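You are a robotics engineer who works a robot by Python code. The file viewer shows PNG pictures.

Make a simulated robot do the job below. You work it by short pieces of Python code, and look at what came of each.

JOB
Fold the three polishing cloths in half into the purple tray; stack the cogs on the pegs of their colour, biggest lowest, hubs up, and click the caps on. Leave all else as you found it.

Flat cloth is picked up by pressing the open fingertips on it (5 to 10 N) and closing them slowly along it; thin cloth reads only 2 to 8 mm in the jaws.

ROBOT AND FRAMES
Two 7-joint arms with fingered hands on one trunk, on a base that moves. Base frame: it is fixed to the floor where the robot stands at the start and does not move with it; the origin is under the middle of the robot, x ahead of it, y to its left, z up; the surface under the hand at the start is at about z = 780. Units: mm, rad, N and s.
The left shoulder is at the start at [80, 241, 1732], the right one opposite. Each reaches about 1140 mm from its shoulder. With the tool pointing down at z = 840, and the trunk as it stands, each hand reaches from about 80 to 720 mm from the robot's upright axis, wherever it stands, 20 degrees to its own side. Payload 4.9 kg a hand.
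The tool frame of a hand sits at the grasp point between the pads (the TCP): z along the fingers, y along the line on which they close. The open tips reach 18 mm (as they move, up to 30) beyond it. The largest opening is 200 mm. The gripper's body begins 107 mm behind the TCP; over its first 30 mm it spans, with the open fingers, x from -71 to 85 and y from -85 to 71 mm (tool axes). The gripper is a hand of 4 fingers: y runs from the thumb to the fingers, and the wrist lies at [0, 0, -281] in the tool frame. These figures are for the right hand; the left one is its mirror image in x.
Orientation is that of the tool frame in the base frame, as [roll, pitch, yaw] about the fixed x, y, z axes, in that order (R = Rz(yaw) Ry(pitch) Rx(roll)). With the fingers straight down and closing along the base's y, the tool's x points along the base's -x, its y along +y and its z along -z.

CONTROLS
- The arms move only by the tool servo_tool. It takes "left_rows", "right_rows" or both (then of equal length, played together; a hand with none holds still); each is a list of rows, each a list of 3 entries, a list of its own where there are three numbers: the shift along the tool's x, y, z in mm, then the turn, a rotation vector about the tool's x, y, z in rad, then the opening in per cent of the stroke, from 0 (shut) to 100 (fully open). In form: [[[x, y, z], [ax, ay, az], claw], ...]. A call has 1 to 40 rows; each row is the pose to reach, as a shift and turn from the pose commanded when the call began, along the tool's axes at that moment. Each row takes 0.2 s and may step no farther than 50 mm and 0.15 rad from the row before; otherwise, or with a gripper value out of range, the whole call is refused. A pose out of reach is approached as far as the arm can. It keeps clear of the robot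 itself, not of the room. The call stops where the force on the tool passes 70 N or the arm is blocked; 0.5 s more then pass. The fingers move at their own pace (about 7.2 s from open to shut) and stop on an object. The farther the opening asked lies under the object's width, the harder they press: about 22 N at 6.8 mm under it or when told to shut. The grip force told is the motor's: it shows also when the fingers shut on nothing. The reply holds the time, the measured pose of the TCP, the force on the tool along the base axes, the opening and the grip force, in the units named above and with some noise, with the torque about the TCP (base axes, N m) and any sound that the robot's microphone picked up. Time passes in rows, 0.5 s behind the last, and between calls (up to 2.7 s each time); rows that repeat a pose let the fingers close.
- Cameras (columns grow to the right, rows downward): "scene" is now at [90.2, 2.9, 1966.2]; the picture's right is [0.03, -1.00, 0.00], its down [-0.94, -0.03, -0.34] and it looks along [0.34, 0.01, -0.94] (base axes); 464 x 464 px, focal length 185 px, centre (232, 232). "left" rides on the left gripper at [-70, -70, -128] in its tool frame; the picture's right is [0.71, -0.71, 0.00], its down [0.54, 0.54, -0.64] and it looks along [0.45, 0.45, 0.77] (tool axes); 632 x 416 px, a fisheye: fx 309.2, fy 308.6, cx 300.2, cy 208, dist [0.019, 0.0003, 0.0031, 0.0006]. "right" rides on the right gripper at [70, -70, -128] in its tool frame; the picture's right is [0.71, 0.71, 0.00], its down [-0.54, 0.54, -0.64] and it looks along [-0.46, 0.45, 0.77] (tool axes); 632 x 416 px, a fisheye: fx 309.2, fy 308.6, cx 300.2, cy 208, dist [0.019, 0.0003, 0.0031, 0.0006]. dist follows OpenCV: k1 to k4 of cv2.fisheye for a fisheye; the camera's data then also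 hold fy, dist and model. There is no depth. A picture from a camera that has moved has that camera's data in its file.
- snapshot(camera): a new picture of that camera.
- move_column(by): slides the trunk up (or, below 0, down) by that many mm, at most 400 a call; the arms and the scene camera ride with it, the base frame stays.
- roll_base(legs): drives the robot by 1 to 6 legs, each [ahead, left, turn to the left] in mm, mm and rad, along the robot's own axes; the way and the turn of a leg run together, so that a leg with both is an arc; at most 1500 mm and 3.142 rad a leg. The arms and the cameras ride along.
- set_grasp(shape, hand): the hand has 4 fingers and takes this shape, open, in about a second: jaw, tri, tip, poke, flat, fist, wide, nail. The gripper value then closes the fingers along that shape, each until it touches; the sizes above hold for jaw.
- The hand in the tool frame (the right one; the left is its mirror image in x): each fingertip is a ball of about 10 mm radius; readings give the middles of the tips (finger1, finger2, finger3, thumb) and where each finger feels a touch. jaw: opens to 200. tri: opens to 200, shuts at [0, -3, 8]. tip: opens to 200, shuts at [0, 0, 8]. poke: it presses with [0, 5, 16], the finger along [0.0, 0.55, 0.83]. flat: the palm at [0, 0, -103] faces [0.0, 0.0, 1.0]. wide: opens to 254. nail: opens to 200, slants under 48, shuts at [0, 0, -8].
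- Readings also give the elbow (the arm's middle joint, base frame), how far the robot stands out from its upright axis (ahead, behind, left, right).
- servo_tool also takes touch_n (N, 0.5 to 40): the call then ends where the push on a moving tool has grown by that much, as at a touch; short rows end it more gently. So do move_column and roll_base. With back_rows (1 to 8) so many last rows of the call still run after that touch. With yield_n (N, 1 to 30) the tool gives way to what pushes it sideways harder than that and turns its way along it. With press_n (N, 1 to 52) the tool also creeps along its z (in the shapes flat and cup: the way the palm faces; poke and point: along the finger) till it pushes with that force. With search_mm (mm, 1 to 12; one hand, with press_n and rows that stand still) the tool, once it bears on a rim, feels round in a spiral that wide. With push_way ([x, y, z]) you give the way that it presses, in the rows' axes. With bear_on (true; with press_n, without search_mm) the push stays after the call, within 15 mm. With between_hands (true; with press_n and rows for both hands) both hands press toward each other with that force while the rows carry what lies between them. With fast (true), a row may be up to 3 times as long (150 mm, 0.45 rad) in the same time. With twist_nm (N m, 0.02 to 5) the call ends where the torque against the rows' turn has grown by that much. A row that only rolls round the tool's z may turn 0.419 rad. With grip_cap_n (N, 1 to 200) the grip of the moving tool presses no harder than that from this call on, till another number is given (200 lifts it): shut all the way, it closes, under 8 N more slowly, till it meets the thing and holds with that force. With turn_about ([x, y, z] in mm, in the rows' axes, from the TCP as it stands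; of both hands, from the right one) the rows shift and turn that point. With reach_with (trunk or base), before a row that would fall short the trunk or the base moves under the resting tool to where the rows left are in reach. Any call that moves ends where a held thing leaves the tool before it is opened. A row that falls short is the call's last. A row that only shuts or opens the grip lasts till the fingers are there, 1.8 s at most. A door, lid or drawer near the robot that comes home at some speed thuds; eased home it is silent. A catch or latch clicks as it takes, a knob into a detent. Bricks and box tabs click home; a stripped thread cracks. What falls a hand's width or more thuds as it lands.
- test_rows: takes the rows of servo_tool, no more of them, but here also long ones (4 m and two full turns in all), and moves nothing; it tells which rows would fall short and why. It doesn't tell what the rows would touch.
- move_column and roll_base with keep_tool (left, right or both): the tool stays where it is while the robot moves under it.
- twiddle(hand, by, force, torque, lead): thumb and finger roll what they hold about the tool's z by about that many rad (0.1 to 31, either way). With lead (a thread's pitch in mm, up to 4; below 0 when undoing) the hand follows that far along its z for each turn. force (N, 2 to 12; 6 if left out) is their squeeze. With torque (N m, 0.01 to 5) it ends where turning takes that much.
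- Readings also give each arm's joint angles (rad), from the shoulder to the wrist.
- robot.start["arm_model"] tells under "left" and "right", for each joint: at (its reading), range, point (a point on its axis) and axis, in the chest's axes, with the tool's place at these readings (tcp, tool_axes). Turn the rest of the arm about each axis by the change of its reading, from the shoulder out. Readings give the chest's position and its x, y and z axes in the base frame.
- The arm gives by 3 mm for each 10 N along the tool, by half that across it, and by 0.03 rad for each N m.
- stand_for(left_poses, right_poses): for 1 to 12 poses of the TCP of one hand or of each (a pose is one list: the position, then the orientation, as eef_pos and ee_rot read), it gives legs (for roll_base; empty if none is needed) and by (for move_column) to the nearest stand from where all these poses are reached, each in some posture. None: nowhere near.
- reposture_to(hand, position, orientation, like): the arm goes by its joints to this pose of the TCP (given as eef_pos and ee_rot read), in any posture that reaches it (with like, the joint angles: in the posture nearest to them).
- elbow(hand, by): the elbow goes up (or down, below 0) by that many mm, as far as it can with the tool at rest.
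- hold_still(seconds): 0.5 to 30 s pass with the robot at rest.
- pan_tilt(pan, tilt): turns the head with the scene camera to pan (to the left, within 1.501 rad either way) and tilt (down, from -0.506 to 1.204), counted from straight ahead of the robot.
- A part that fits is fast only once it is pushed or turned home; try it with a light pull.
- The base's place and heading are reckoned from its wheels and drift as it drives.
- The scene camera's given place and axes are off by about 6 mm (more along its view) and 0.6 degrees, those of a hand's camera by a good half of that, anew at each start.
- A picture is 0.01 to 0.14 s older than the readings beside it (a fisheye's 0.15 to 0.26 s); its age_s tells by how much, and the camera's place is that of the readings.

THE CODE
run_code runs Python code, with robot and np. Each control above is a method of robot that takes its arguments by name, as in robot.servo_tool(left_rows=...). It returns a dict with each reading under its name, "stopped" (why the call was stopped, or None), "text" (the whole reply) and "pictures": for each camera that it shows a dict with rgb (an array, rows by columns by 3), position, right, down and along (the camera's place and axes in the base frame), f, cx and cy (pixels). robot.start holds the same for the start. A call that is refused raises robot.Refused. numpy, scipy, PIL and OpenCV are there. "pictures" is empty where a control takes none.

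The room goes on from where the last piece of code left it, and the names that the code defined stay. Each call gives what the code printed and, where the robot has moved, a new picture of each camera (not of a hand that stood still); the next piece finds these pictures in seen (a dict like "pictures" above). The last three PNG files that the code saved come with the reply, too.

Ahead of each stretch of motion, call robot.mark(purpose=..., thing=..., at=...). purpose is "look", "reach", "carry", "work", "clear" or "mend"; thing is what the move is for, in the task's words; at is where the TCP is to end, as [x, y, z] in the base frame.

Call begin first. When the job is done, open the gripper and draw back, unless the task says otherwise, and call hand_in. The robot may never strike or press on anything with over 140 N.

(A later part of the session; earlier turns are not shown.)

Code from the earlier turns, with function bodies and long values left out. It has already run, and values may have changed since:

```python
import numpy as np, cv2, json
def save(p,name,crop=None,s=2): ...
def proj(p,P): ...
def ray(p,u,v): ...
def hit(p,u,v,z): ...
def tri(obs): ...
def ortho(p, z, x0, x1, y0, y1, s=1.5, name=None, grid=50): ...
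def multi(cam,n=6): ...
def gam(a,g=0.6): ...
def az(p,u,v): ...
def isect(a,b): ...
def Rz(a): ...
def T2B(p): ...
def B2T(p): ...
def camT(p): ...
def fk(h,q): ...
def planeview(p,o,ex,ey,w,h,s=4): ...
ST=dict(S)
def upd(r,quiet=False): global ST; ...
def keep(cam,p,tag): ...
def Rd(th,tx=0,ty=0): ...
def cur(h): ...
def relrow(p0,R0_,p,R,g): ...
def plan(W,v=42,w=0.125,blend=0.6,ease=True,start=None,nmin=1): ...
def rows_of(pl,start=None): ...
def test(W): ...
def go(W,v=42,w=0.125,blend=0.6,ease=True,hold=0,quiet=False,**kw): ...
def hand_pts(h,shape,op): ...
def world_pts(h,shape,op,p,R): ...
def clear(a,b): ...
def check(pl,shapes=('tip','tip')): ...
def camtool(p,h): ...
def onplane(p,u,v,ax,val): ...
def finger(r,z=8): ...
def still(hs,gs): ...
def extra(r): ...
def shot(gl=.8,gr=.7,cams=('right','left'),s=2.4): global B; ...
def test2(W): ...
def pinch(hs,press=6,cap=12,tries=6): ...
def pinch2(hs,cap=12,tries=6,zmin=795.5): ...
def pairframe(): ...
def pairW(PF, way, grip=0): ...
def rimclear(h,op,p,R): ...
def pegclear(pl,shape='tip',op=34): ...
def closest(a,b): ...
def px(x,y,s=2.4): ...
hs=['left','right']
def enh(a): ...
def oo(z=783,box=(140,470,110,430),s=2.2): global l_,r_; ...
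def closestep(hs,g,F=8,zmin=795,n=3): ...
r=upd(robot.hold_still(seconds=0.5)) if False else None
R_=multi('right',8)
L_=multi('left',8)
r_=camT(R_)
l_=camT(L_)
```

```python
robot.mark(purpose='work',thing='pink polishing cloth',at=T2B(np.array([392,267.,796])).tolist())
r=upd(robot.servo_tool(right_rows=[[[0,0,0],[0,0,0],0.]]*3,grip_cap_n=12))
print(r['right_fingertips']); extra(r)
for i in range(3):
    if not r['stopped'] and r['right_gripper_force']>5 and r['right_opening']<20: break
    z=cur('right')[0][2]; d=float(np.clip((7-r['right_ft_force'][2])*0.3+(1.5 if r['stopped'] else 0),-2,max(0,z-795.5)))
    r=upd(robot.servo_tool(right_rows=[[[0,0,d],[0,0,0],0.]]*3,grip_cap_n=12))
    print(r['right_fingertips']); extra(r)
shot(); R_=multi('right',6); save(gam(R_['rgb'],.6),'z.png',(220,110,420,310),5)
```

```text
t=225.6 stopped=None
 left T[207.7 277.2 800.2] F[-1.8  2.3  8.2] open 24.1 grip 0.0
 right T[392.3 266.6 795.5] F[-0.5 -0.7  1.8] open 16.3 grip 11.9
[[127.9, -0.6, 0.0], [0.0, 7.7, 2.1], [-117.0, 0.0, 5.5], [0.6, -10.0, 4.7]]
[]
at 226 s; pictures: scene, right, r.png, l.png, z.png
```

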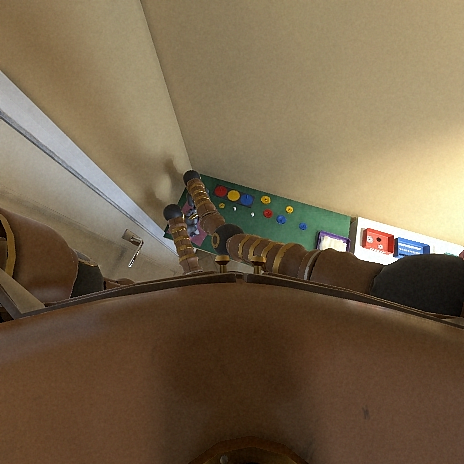

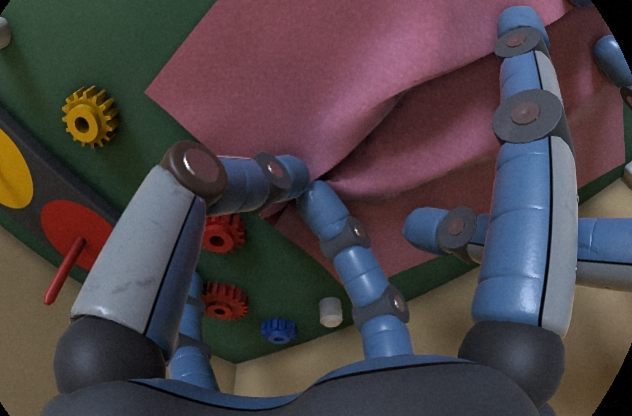

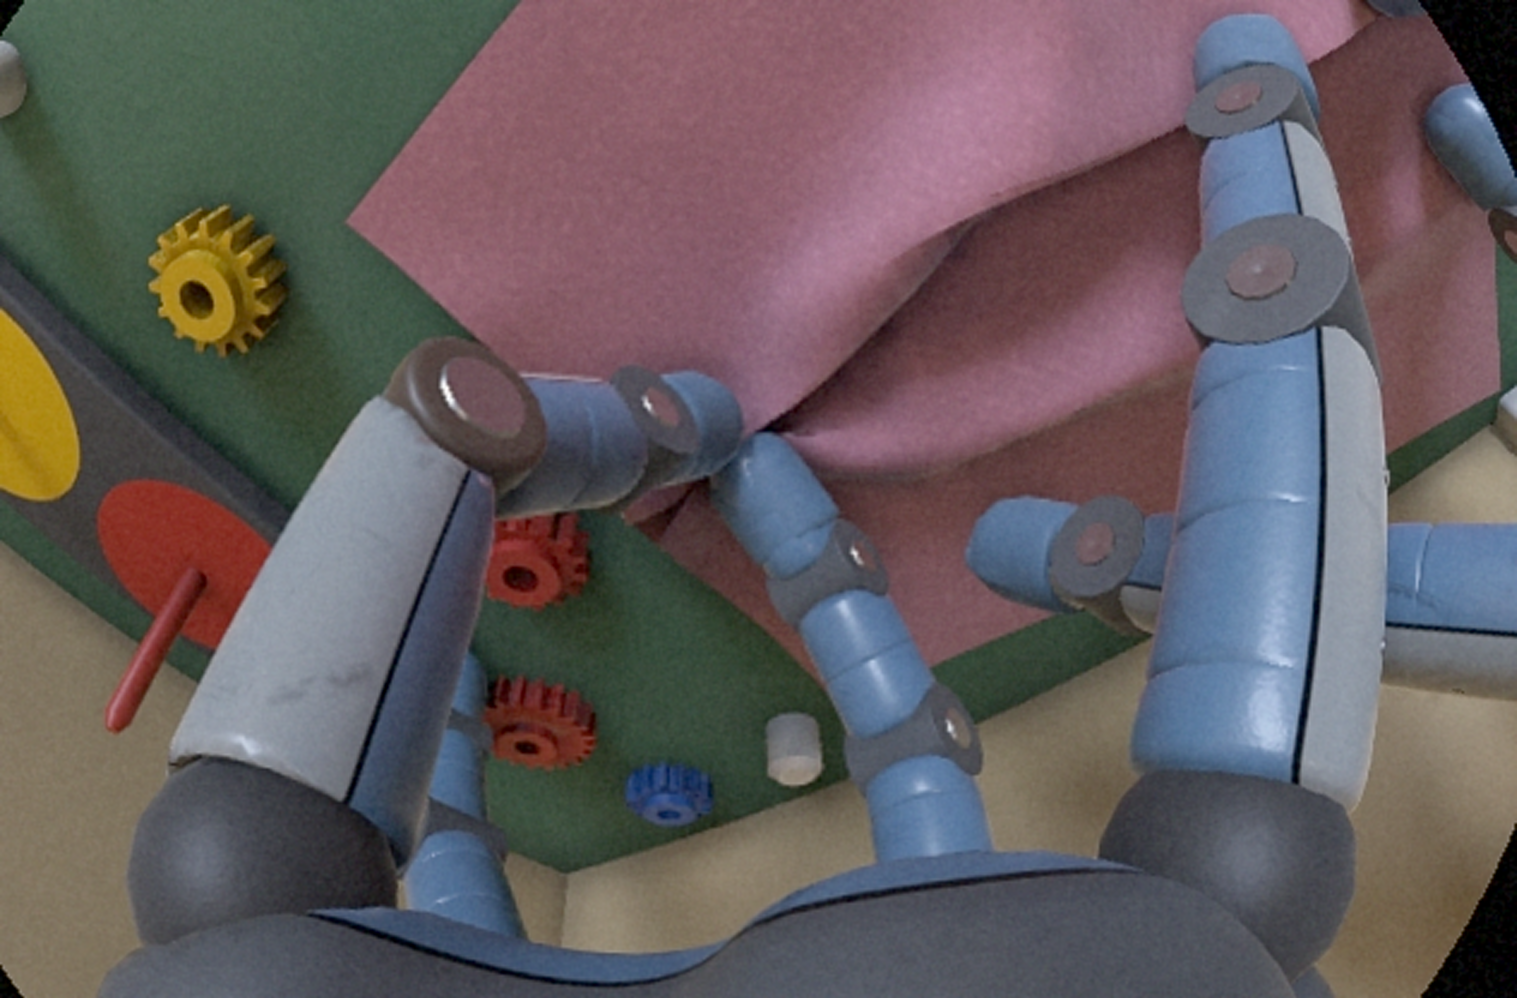

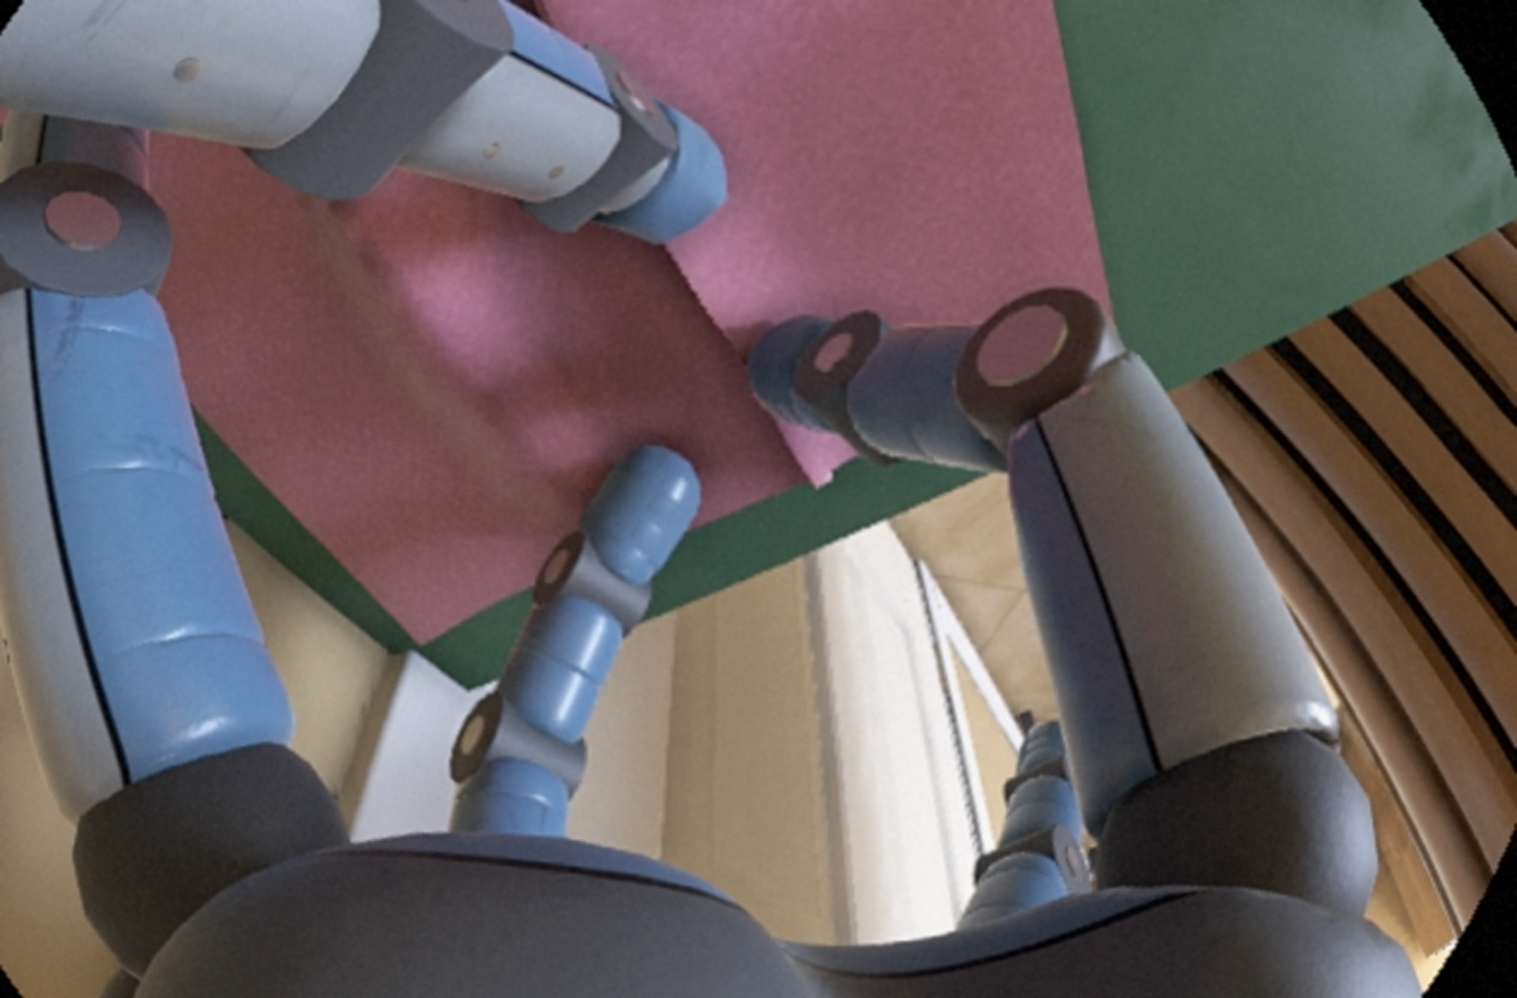

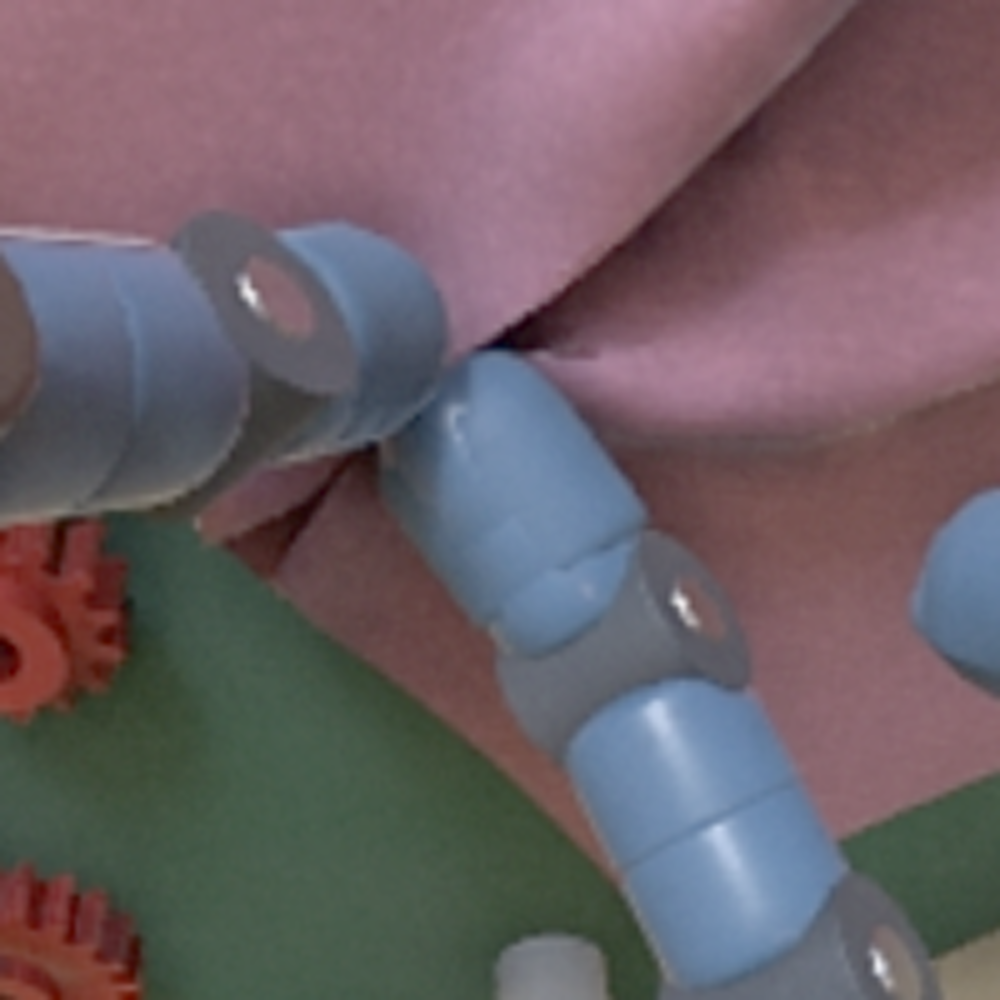

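```python
robot.mark(purpose='mend',thing='pink polishing cloth',at=T2B(np.array([211,259.,800])).tolist())
pl_,Rl=cur('left'); pr_,Rr=cur('right')
N=9
L=[];Rr_=[]
for i in range(1,N+1):
    f=np.clip((i-1)/(N-2),0,1); fr=min(1,i/(N-2))
    L.append(relrow(pl_,Rl,pl_+np.array([3*f,-18*f,-1.8]),Rd(13),12+11*f))
    Rr_.append(relrow(pr_,Rr,pr_+np.array([0,0,25*fr]),Rd(5),0))
r=upd(robot.servo_tool(left_rows=L,right_rows=Rr_))
for h in hs: print(h,r[h+'_fingertips'])
extra(r); shot(); oo()
```

```text
t=227.7 stopped=stopped in row 7 (right hand): the held thing left the tool; the commanded pose is now the measured one
 left T[210.4 264.6 800. ] F[0.1 1.3 0.6] open 40.1 grip 12.2
 right T[391.8 267.  818.3] F[ 0.7 -1.  -2.5] open 0.0 grip 7.4
left [[-136.9, -0.1, -6.3], [-0.1, 17.2, 0.7], [137.8, 0.4, -5.6], [0.3, -20.8, 2.8]]
right [[146.3, 0.2, -13.5], [0.4, 9.9, 9.3], [-144.5, 0.3, -13.1], [-0.1, -6.7, 9.0]]
[]
at 228 s; pictures: scene, right, left, r.png, l.png, o.png
```

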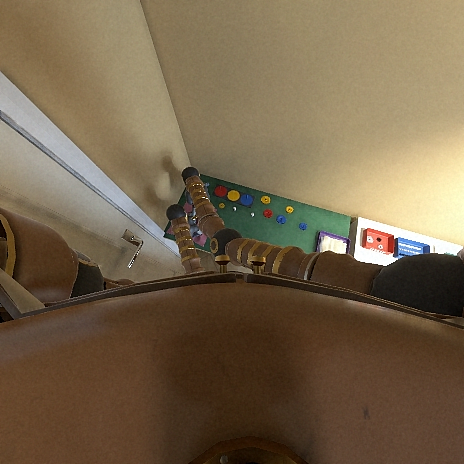

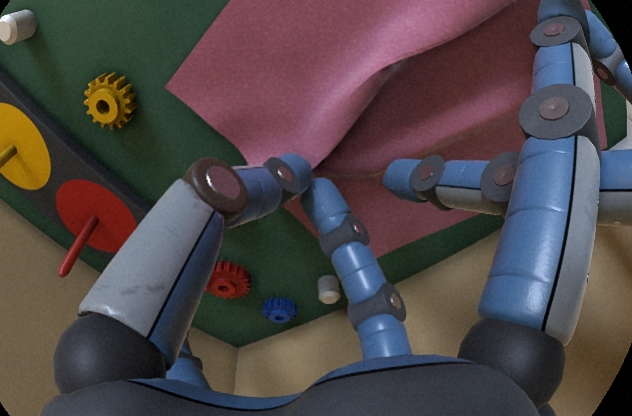

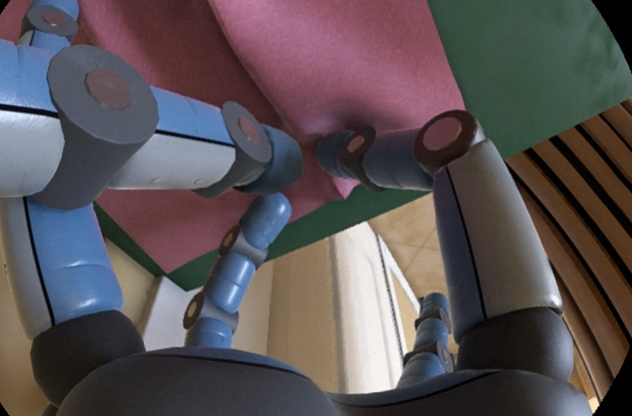

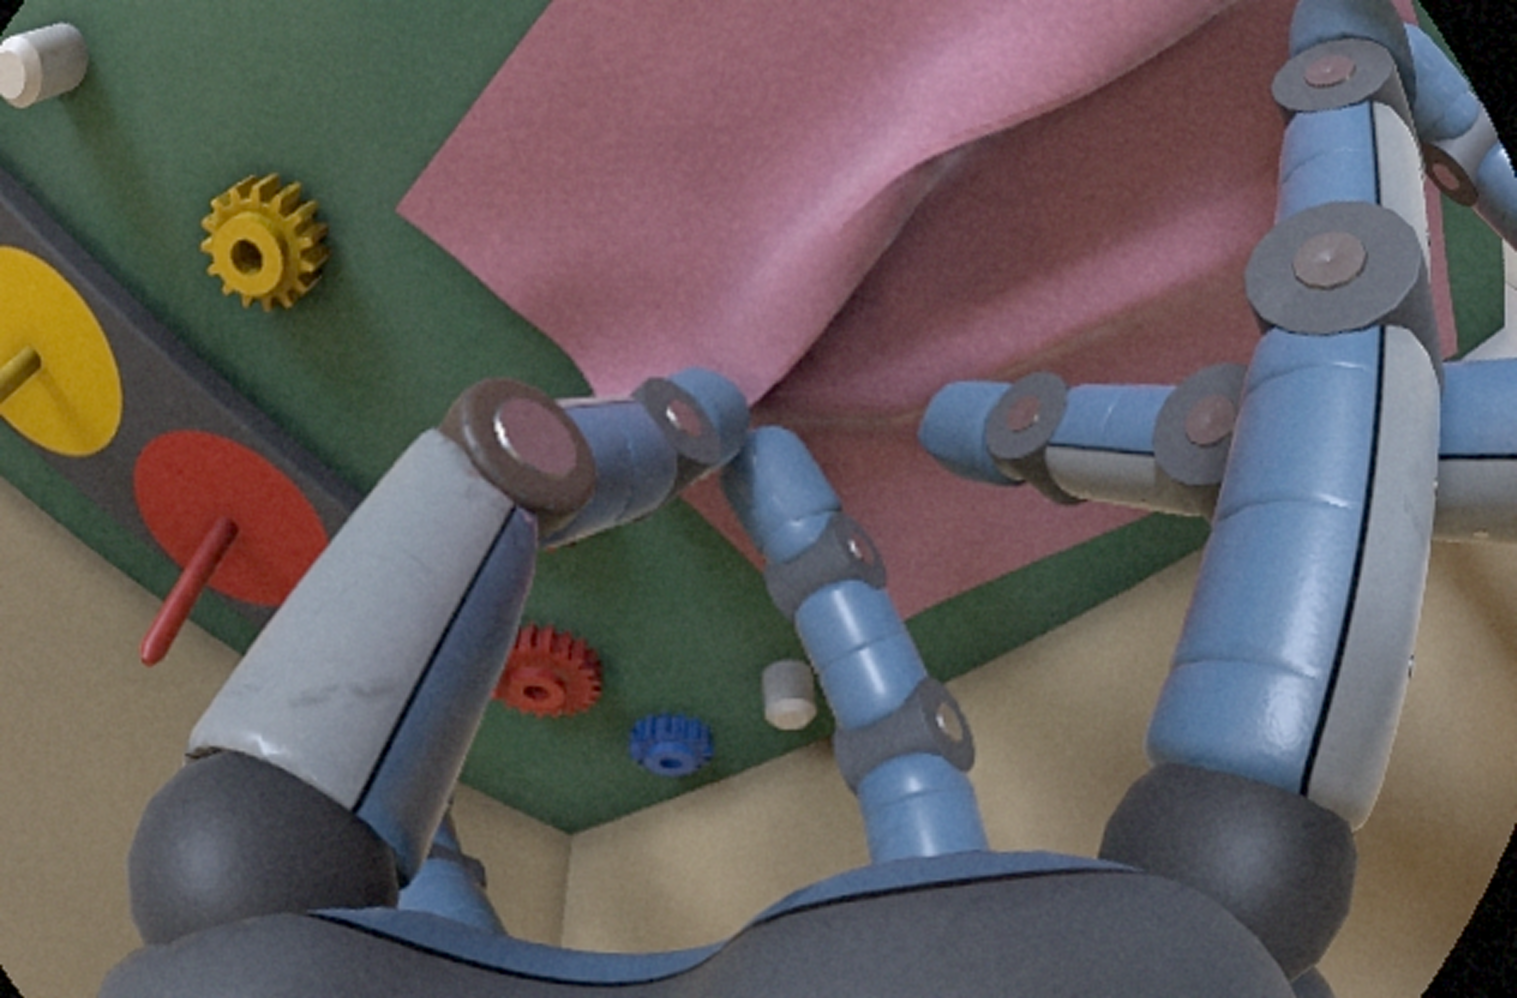

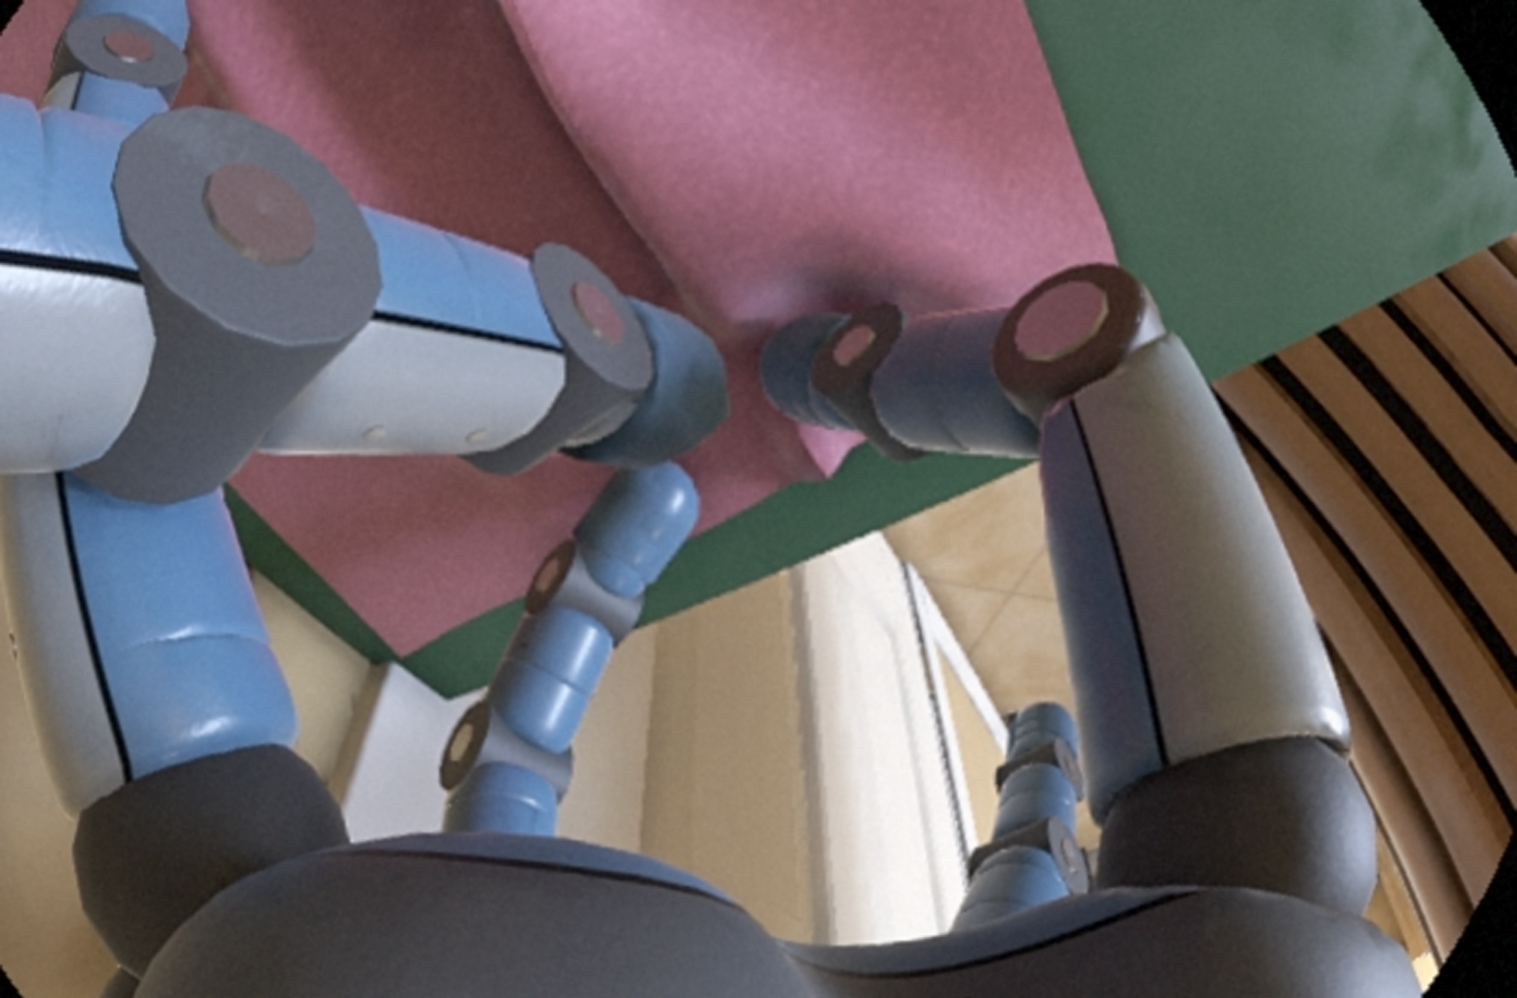

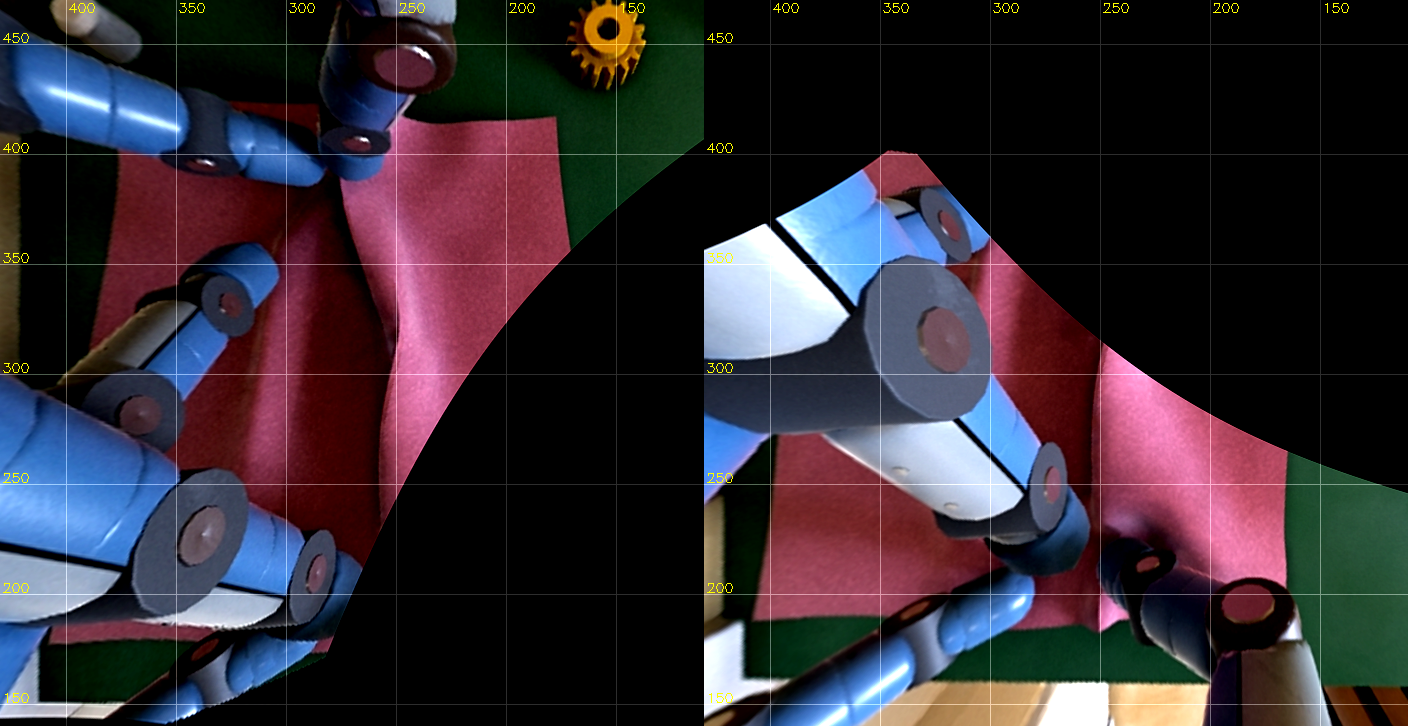

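```python
robot.mark(purpose='mend',thing='pink polishing cloth',at=T2B(np.array([392,268.,826])).tolist())
pl_,Rl=cur('left'); pr_,Rr=cur('right')
N=7
L=[];Rr_=[]
for i in range(1,N+1):
    f=min(1,i/(N-1))
    L.append(relrow(pl_,Rl,pl_+np.array([1*f,-8*f,-1.2]),Rd(13),24))
    Rr_.append(relrow(pr_,Rr,pr_+np.array([0,1*f,6*min(1,2*f)]),Rd(5),24))
r=upd(robot.servo_tool(left_rows=L,right_rows=Rr_))
for h in hs: print(h,r[h+'_fingertips'])
extra(r); shot(); oo()
```

```text
t=229.6 stopped=None
 left T[211.1 259.5 800.5] F[-2.7  5.9  5.5] open 49.0 grip 0.1
 right T[391.5 267.3 823.7] F[ 1.7 -2.4 -3.2] open 48.3 grip 0.0
left [[-145.7, -0.6, -14.2], [-0.2, 34.4, 9.0], [145.6, 0.4, -14.6], [-0.7, -34.9, 7.8]]
right [[145.8, -0.6, -12.7], [0.0, 34.1, 8.4], [-146.3, 0.2, -12.6], [0.0, -33.1, 8.3]]
['left_touch: [[-77.8, -10.6, -88.3], -, -, -]', 'right_touch: [[101.4, 10.2, -64.5], -, -, -]']
at 230 s; pictures: scene, right, left, r.png, l.png, o.png
```

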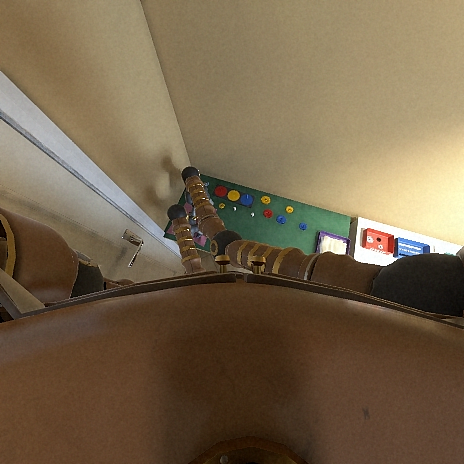

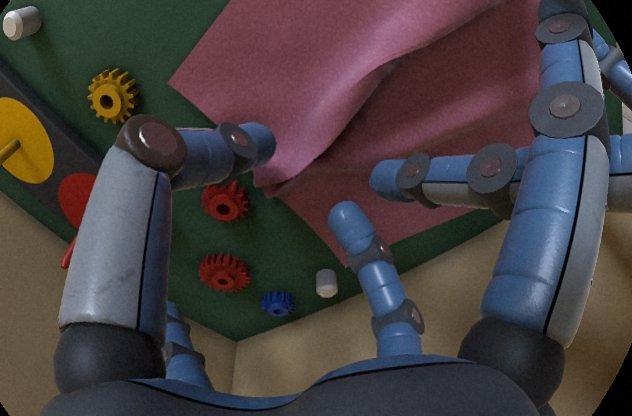

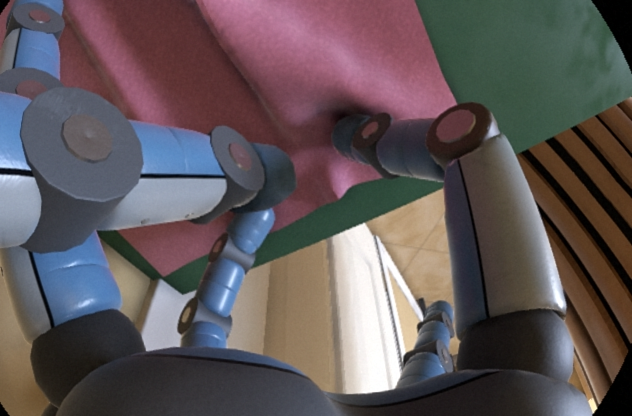

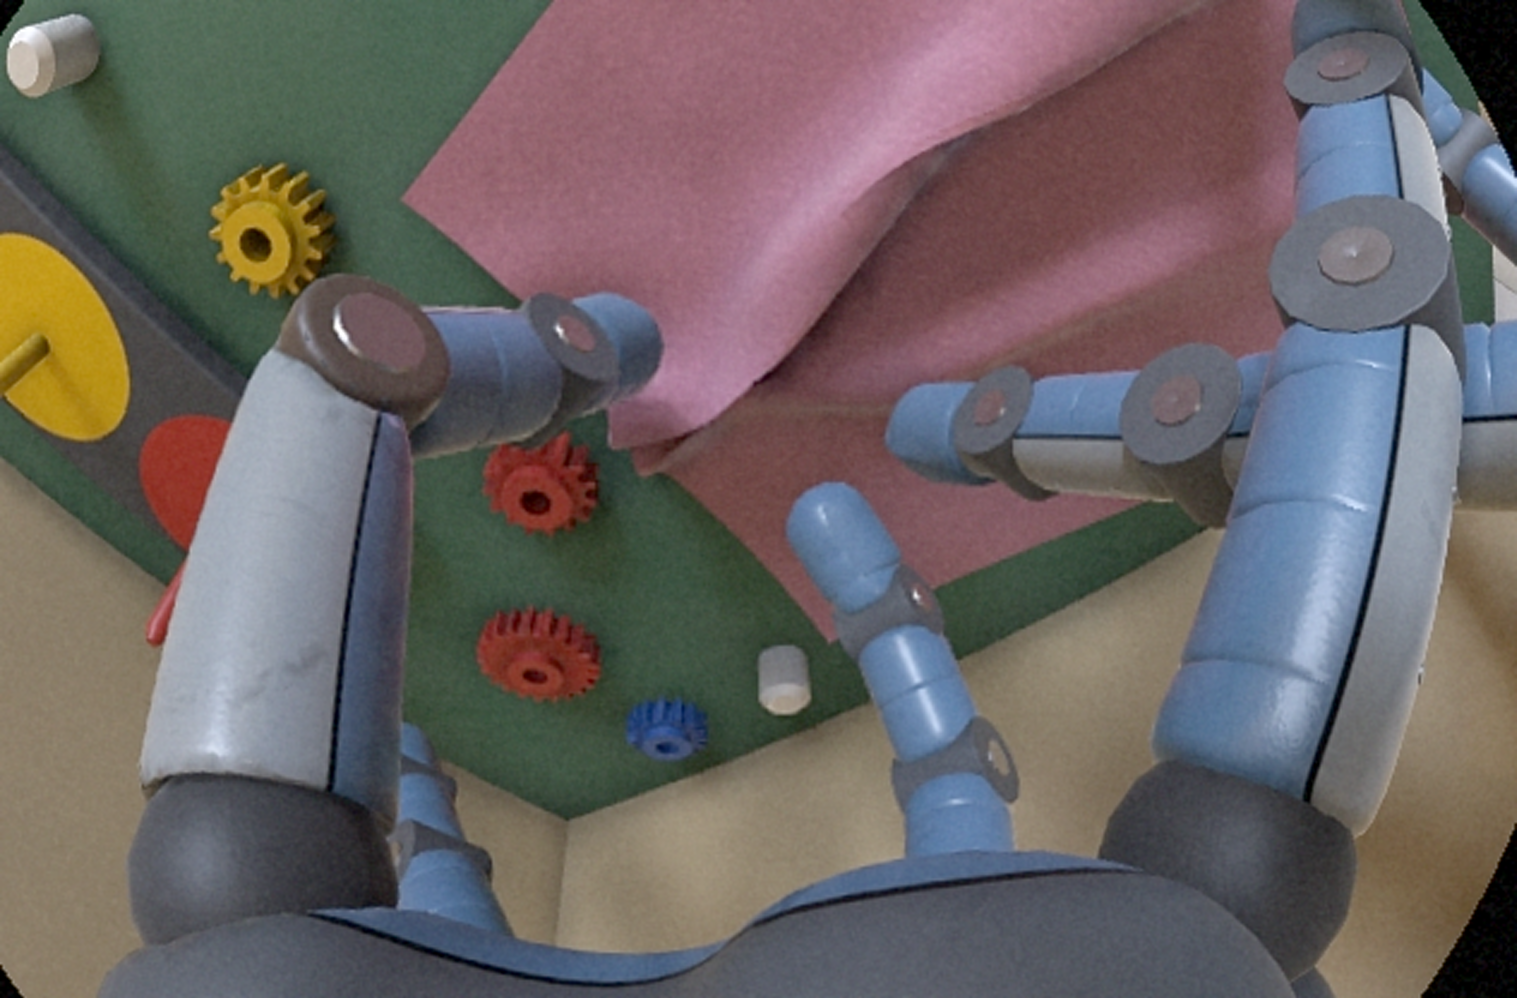

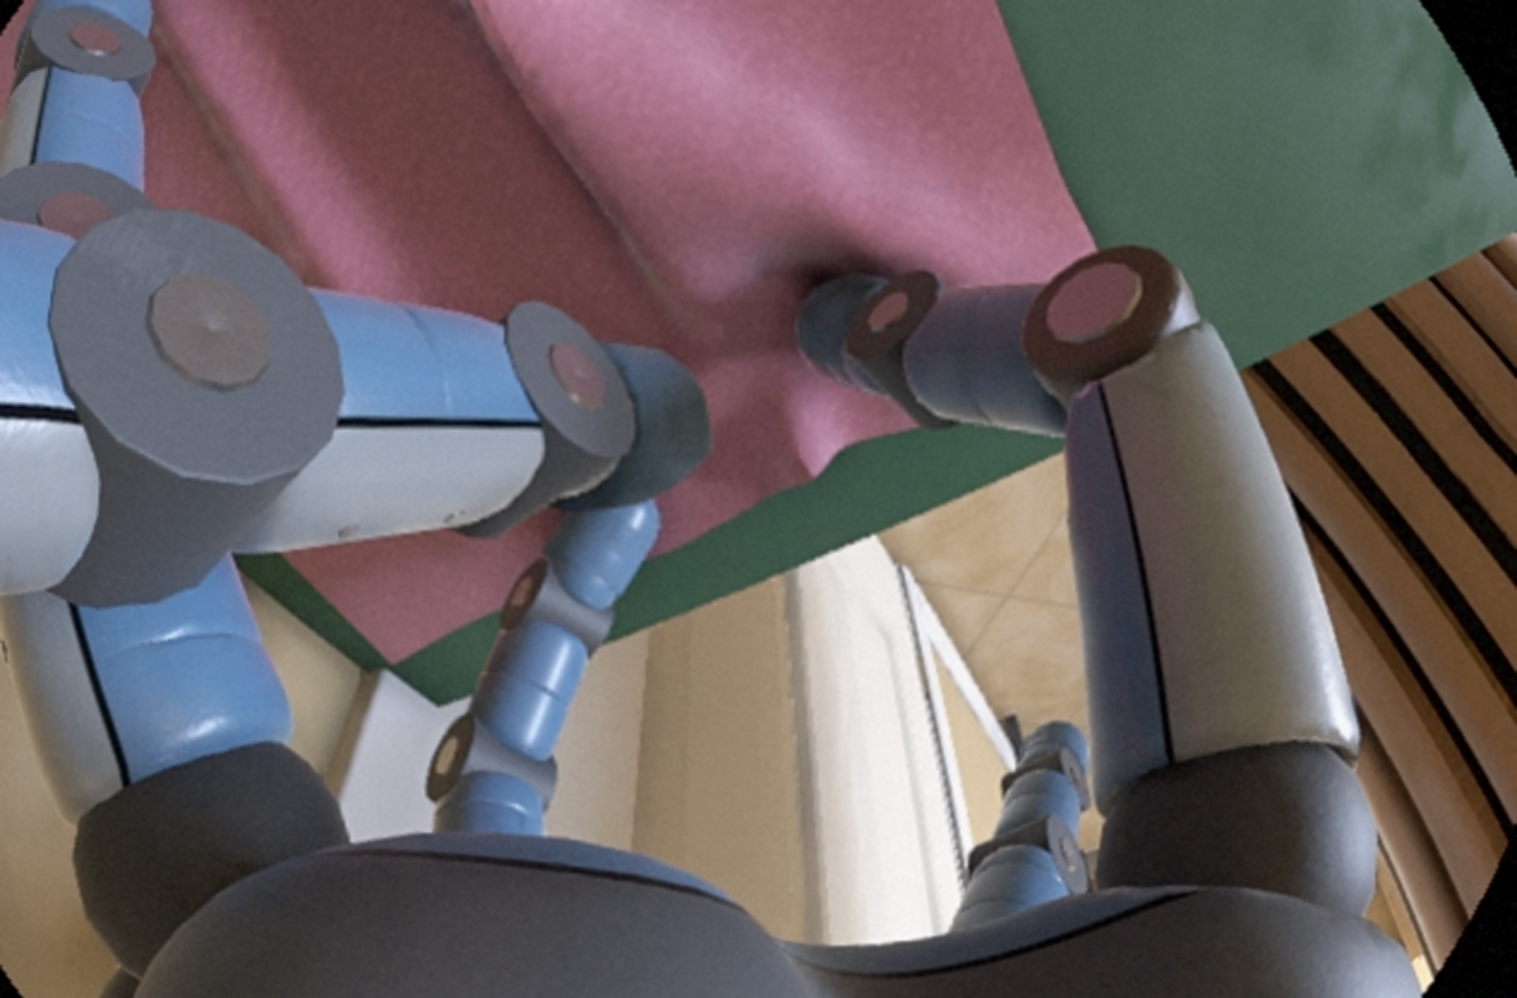

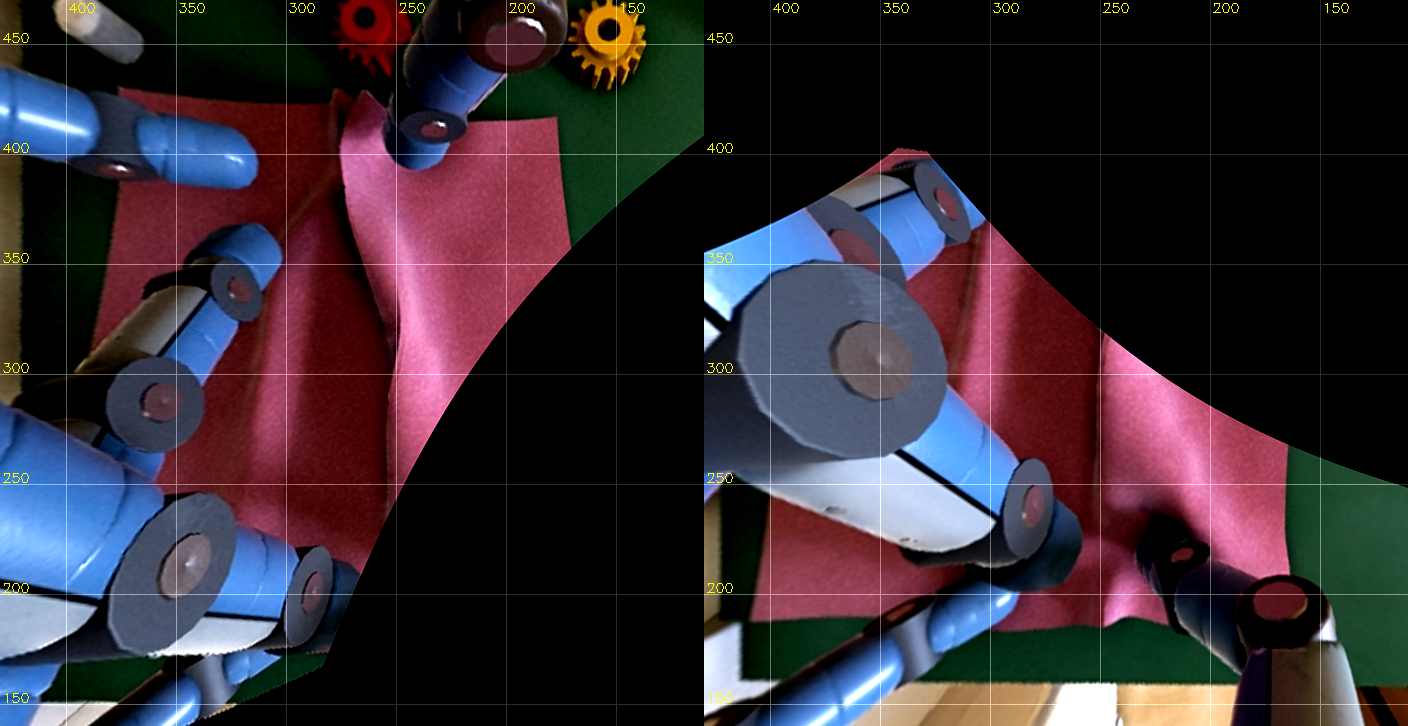

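```python
W={'left':[((211,262,809),Rd(13.5),23),((208,286,813),Rd(13),23)],
   'right':[((398,267.5,822),Rd(3),18),((403,268,812),Rd(2),18)]}
pl=plan(W,9,.1,.6,True); check(pl)
W2={'right':[((403,268,801),Rd(2),18)]}
a=world_pts('right','tip',36,np.array([403,268,801]),Rd(2)); b=world_pts('left','tip',46,np.array([208,286,813]),Rd(13)); print(clear(a,b))
robot.mark(purpose='mend',thing='pink polishing cloth',at=T2B(np.array([403,268.,801])).tolist())
W['left'].append(((208,286.5,813),Rd(13),23)); W['right'].append(((403,268,802),Rd(2),18))
r=go(W,v=9)
for h in hs: print(h,r[h+'_fingertips'])
extra(r); shot(); oo()
```

```text
rows 6 min hands/far wall/left wall/table [-5. 70. 47.  3.] [0 5 5 0]
19.117596936059496
t=230.9 stopped=stopped in row 3 (left hand): the held thing left the tool; the commanded pose is now the measured one
 left T[210.8 266.4 808.6] F[1.1 0.7 1.1] open 47.3 grip 0.1
 right T[398.9 268.6 820. ] F[-0.6 -0.7 -1.1] open 35.4 grip 0.1
left [[-146.9, 0.4, -13.6], [0.0, 32.1, 7.9], [145.8, 0.4, -14.1], [-0.3, -32.9, 8.4]]
right [[136.3, -0.2, -5.1], [0.0, 13.7, 1.3], [-136.7, 0.0, -7.5], [-0.3, -17.2, 3.2]]
['left_touch: [[-88.0, -10.6, -74.5], -, -, -]', 'right_touch: [[99.3, 11.3, -62.0], -, -, -]']
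at 231 s; pictures: scene, right, left, r.png, l.png, o.png
```

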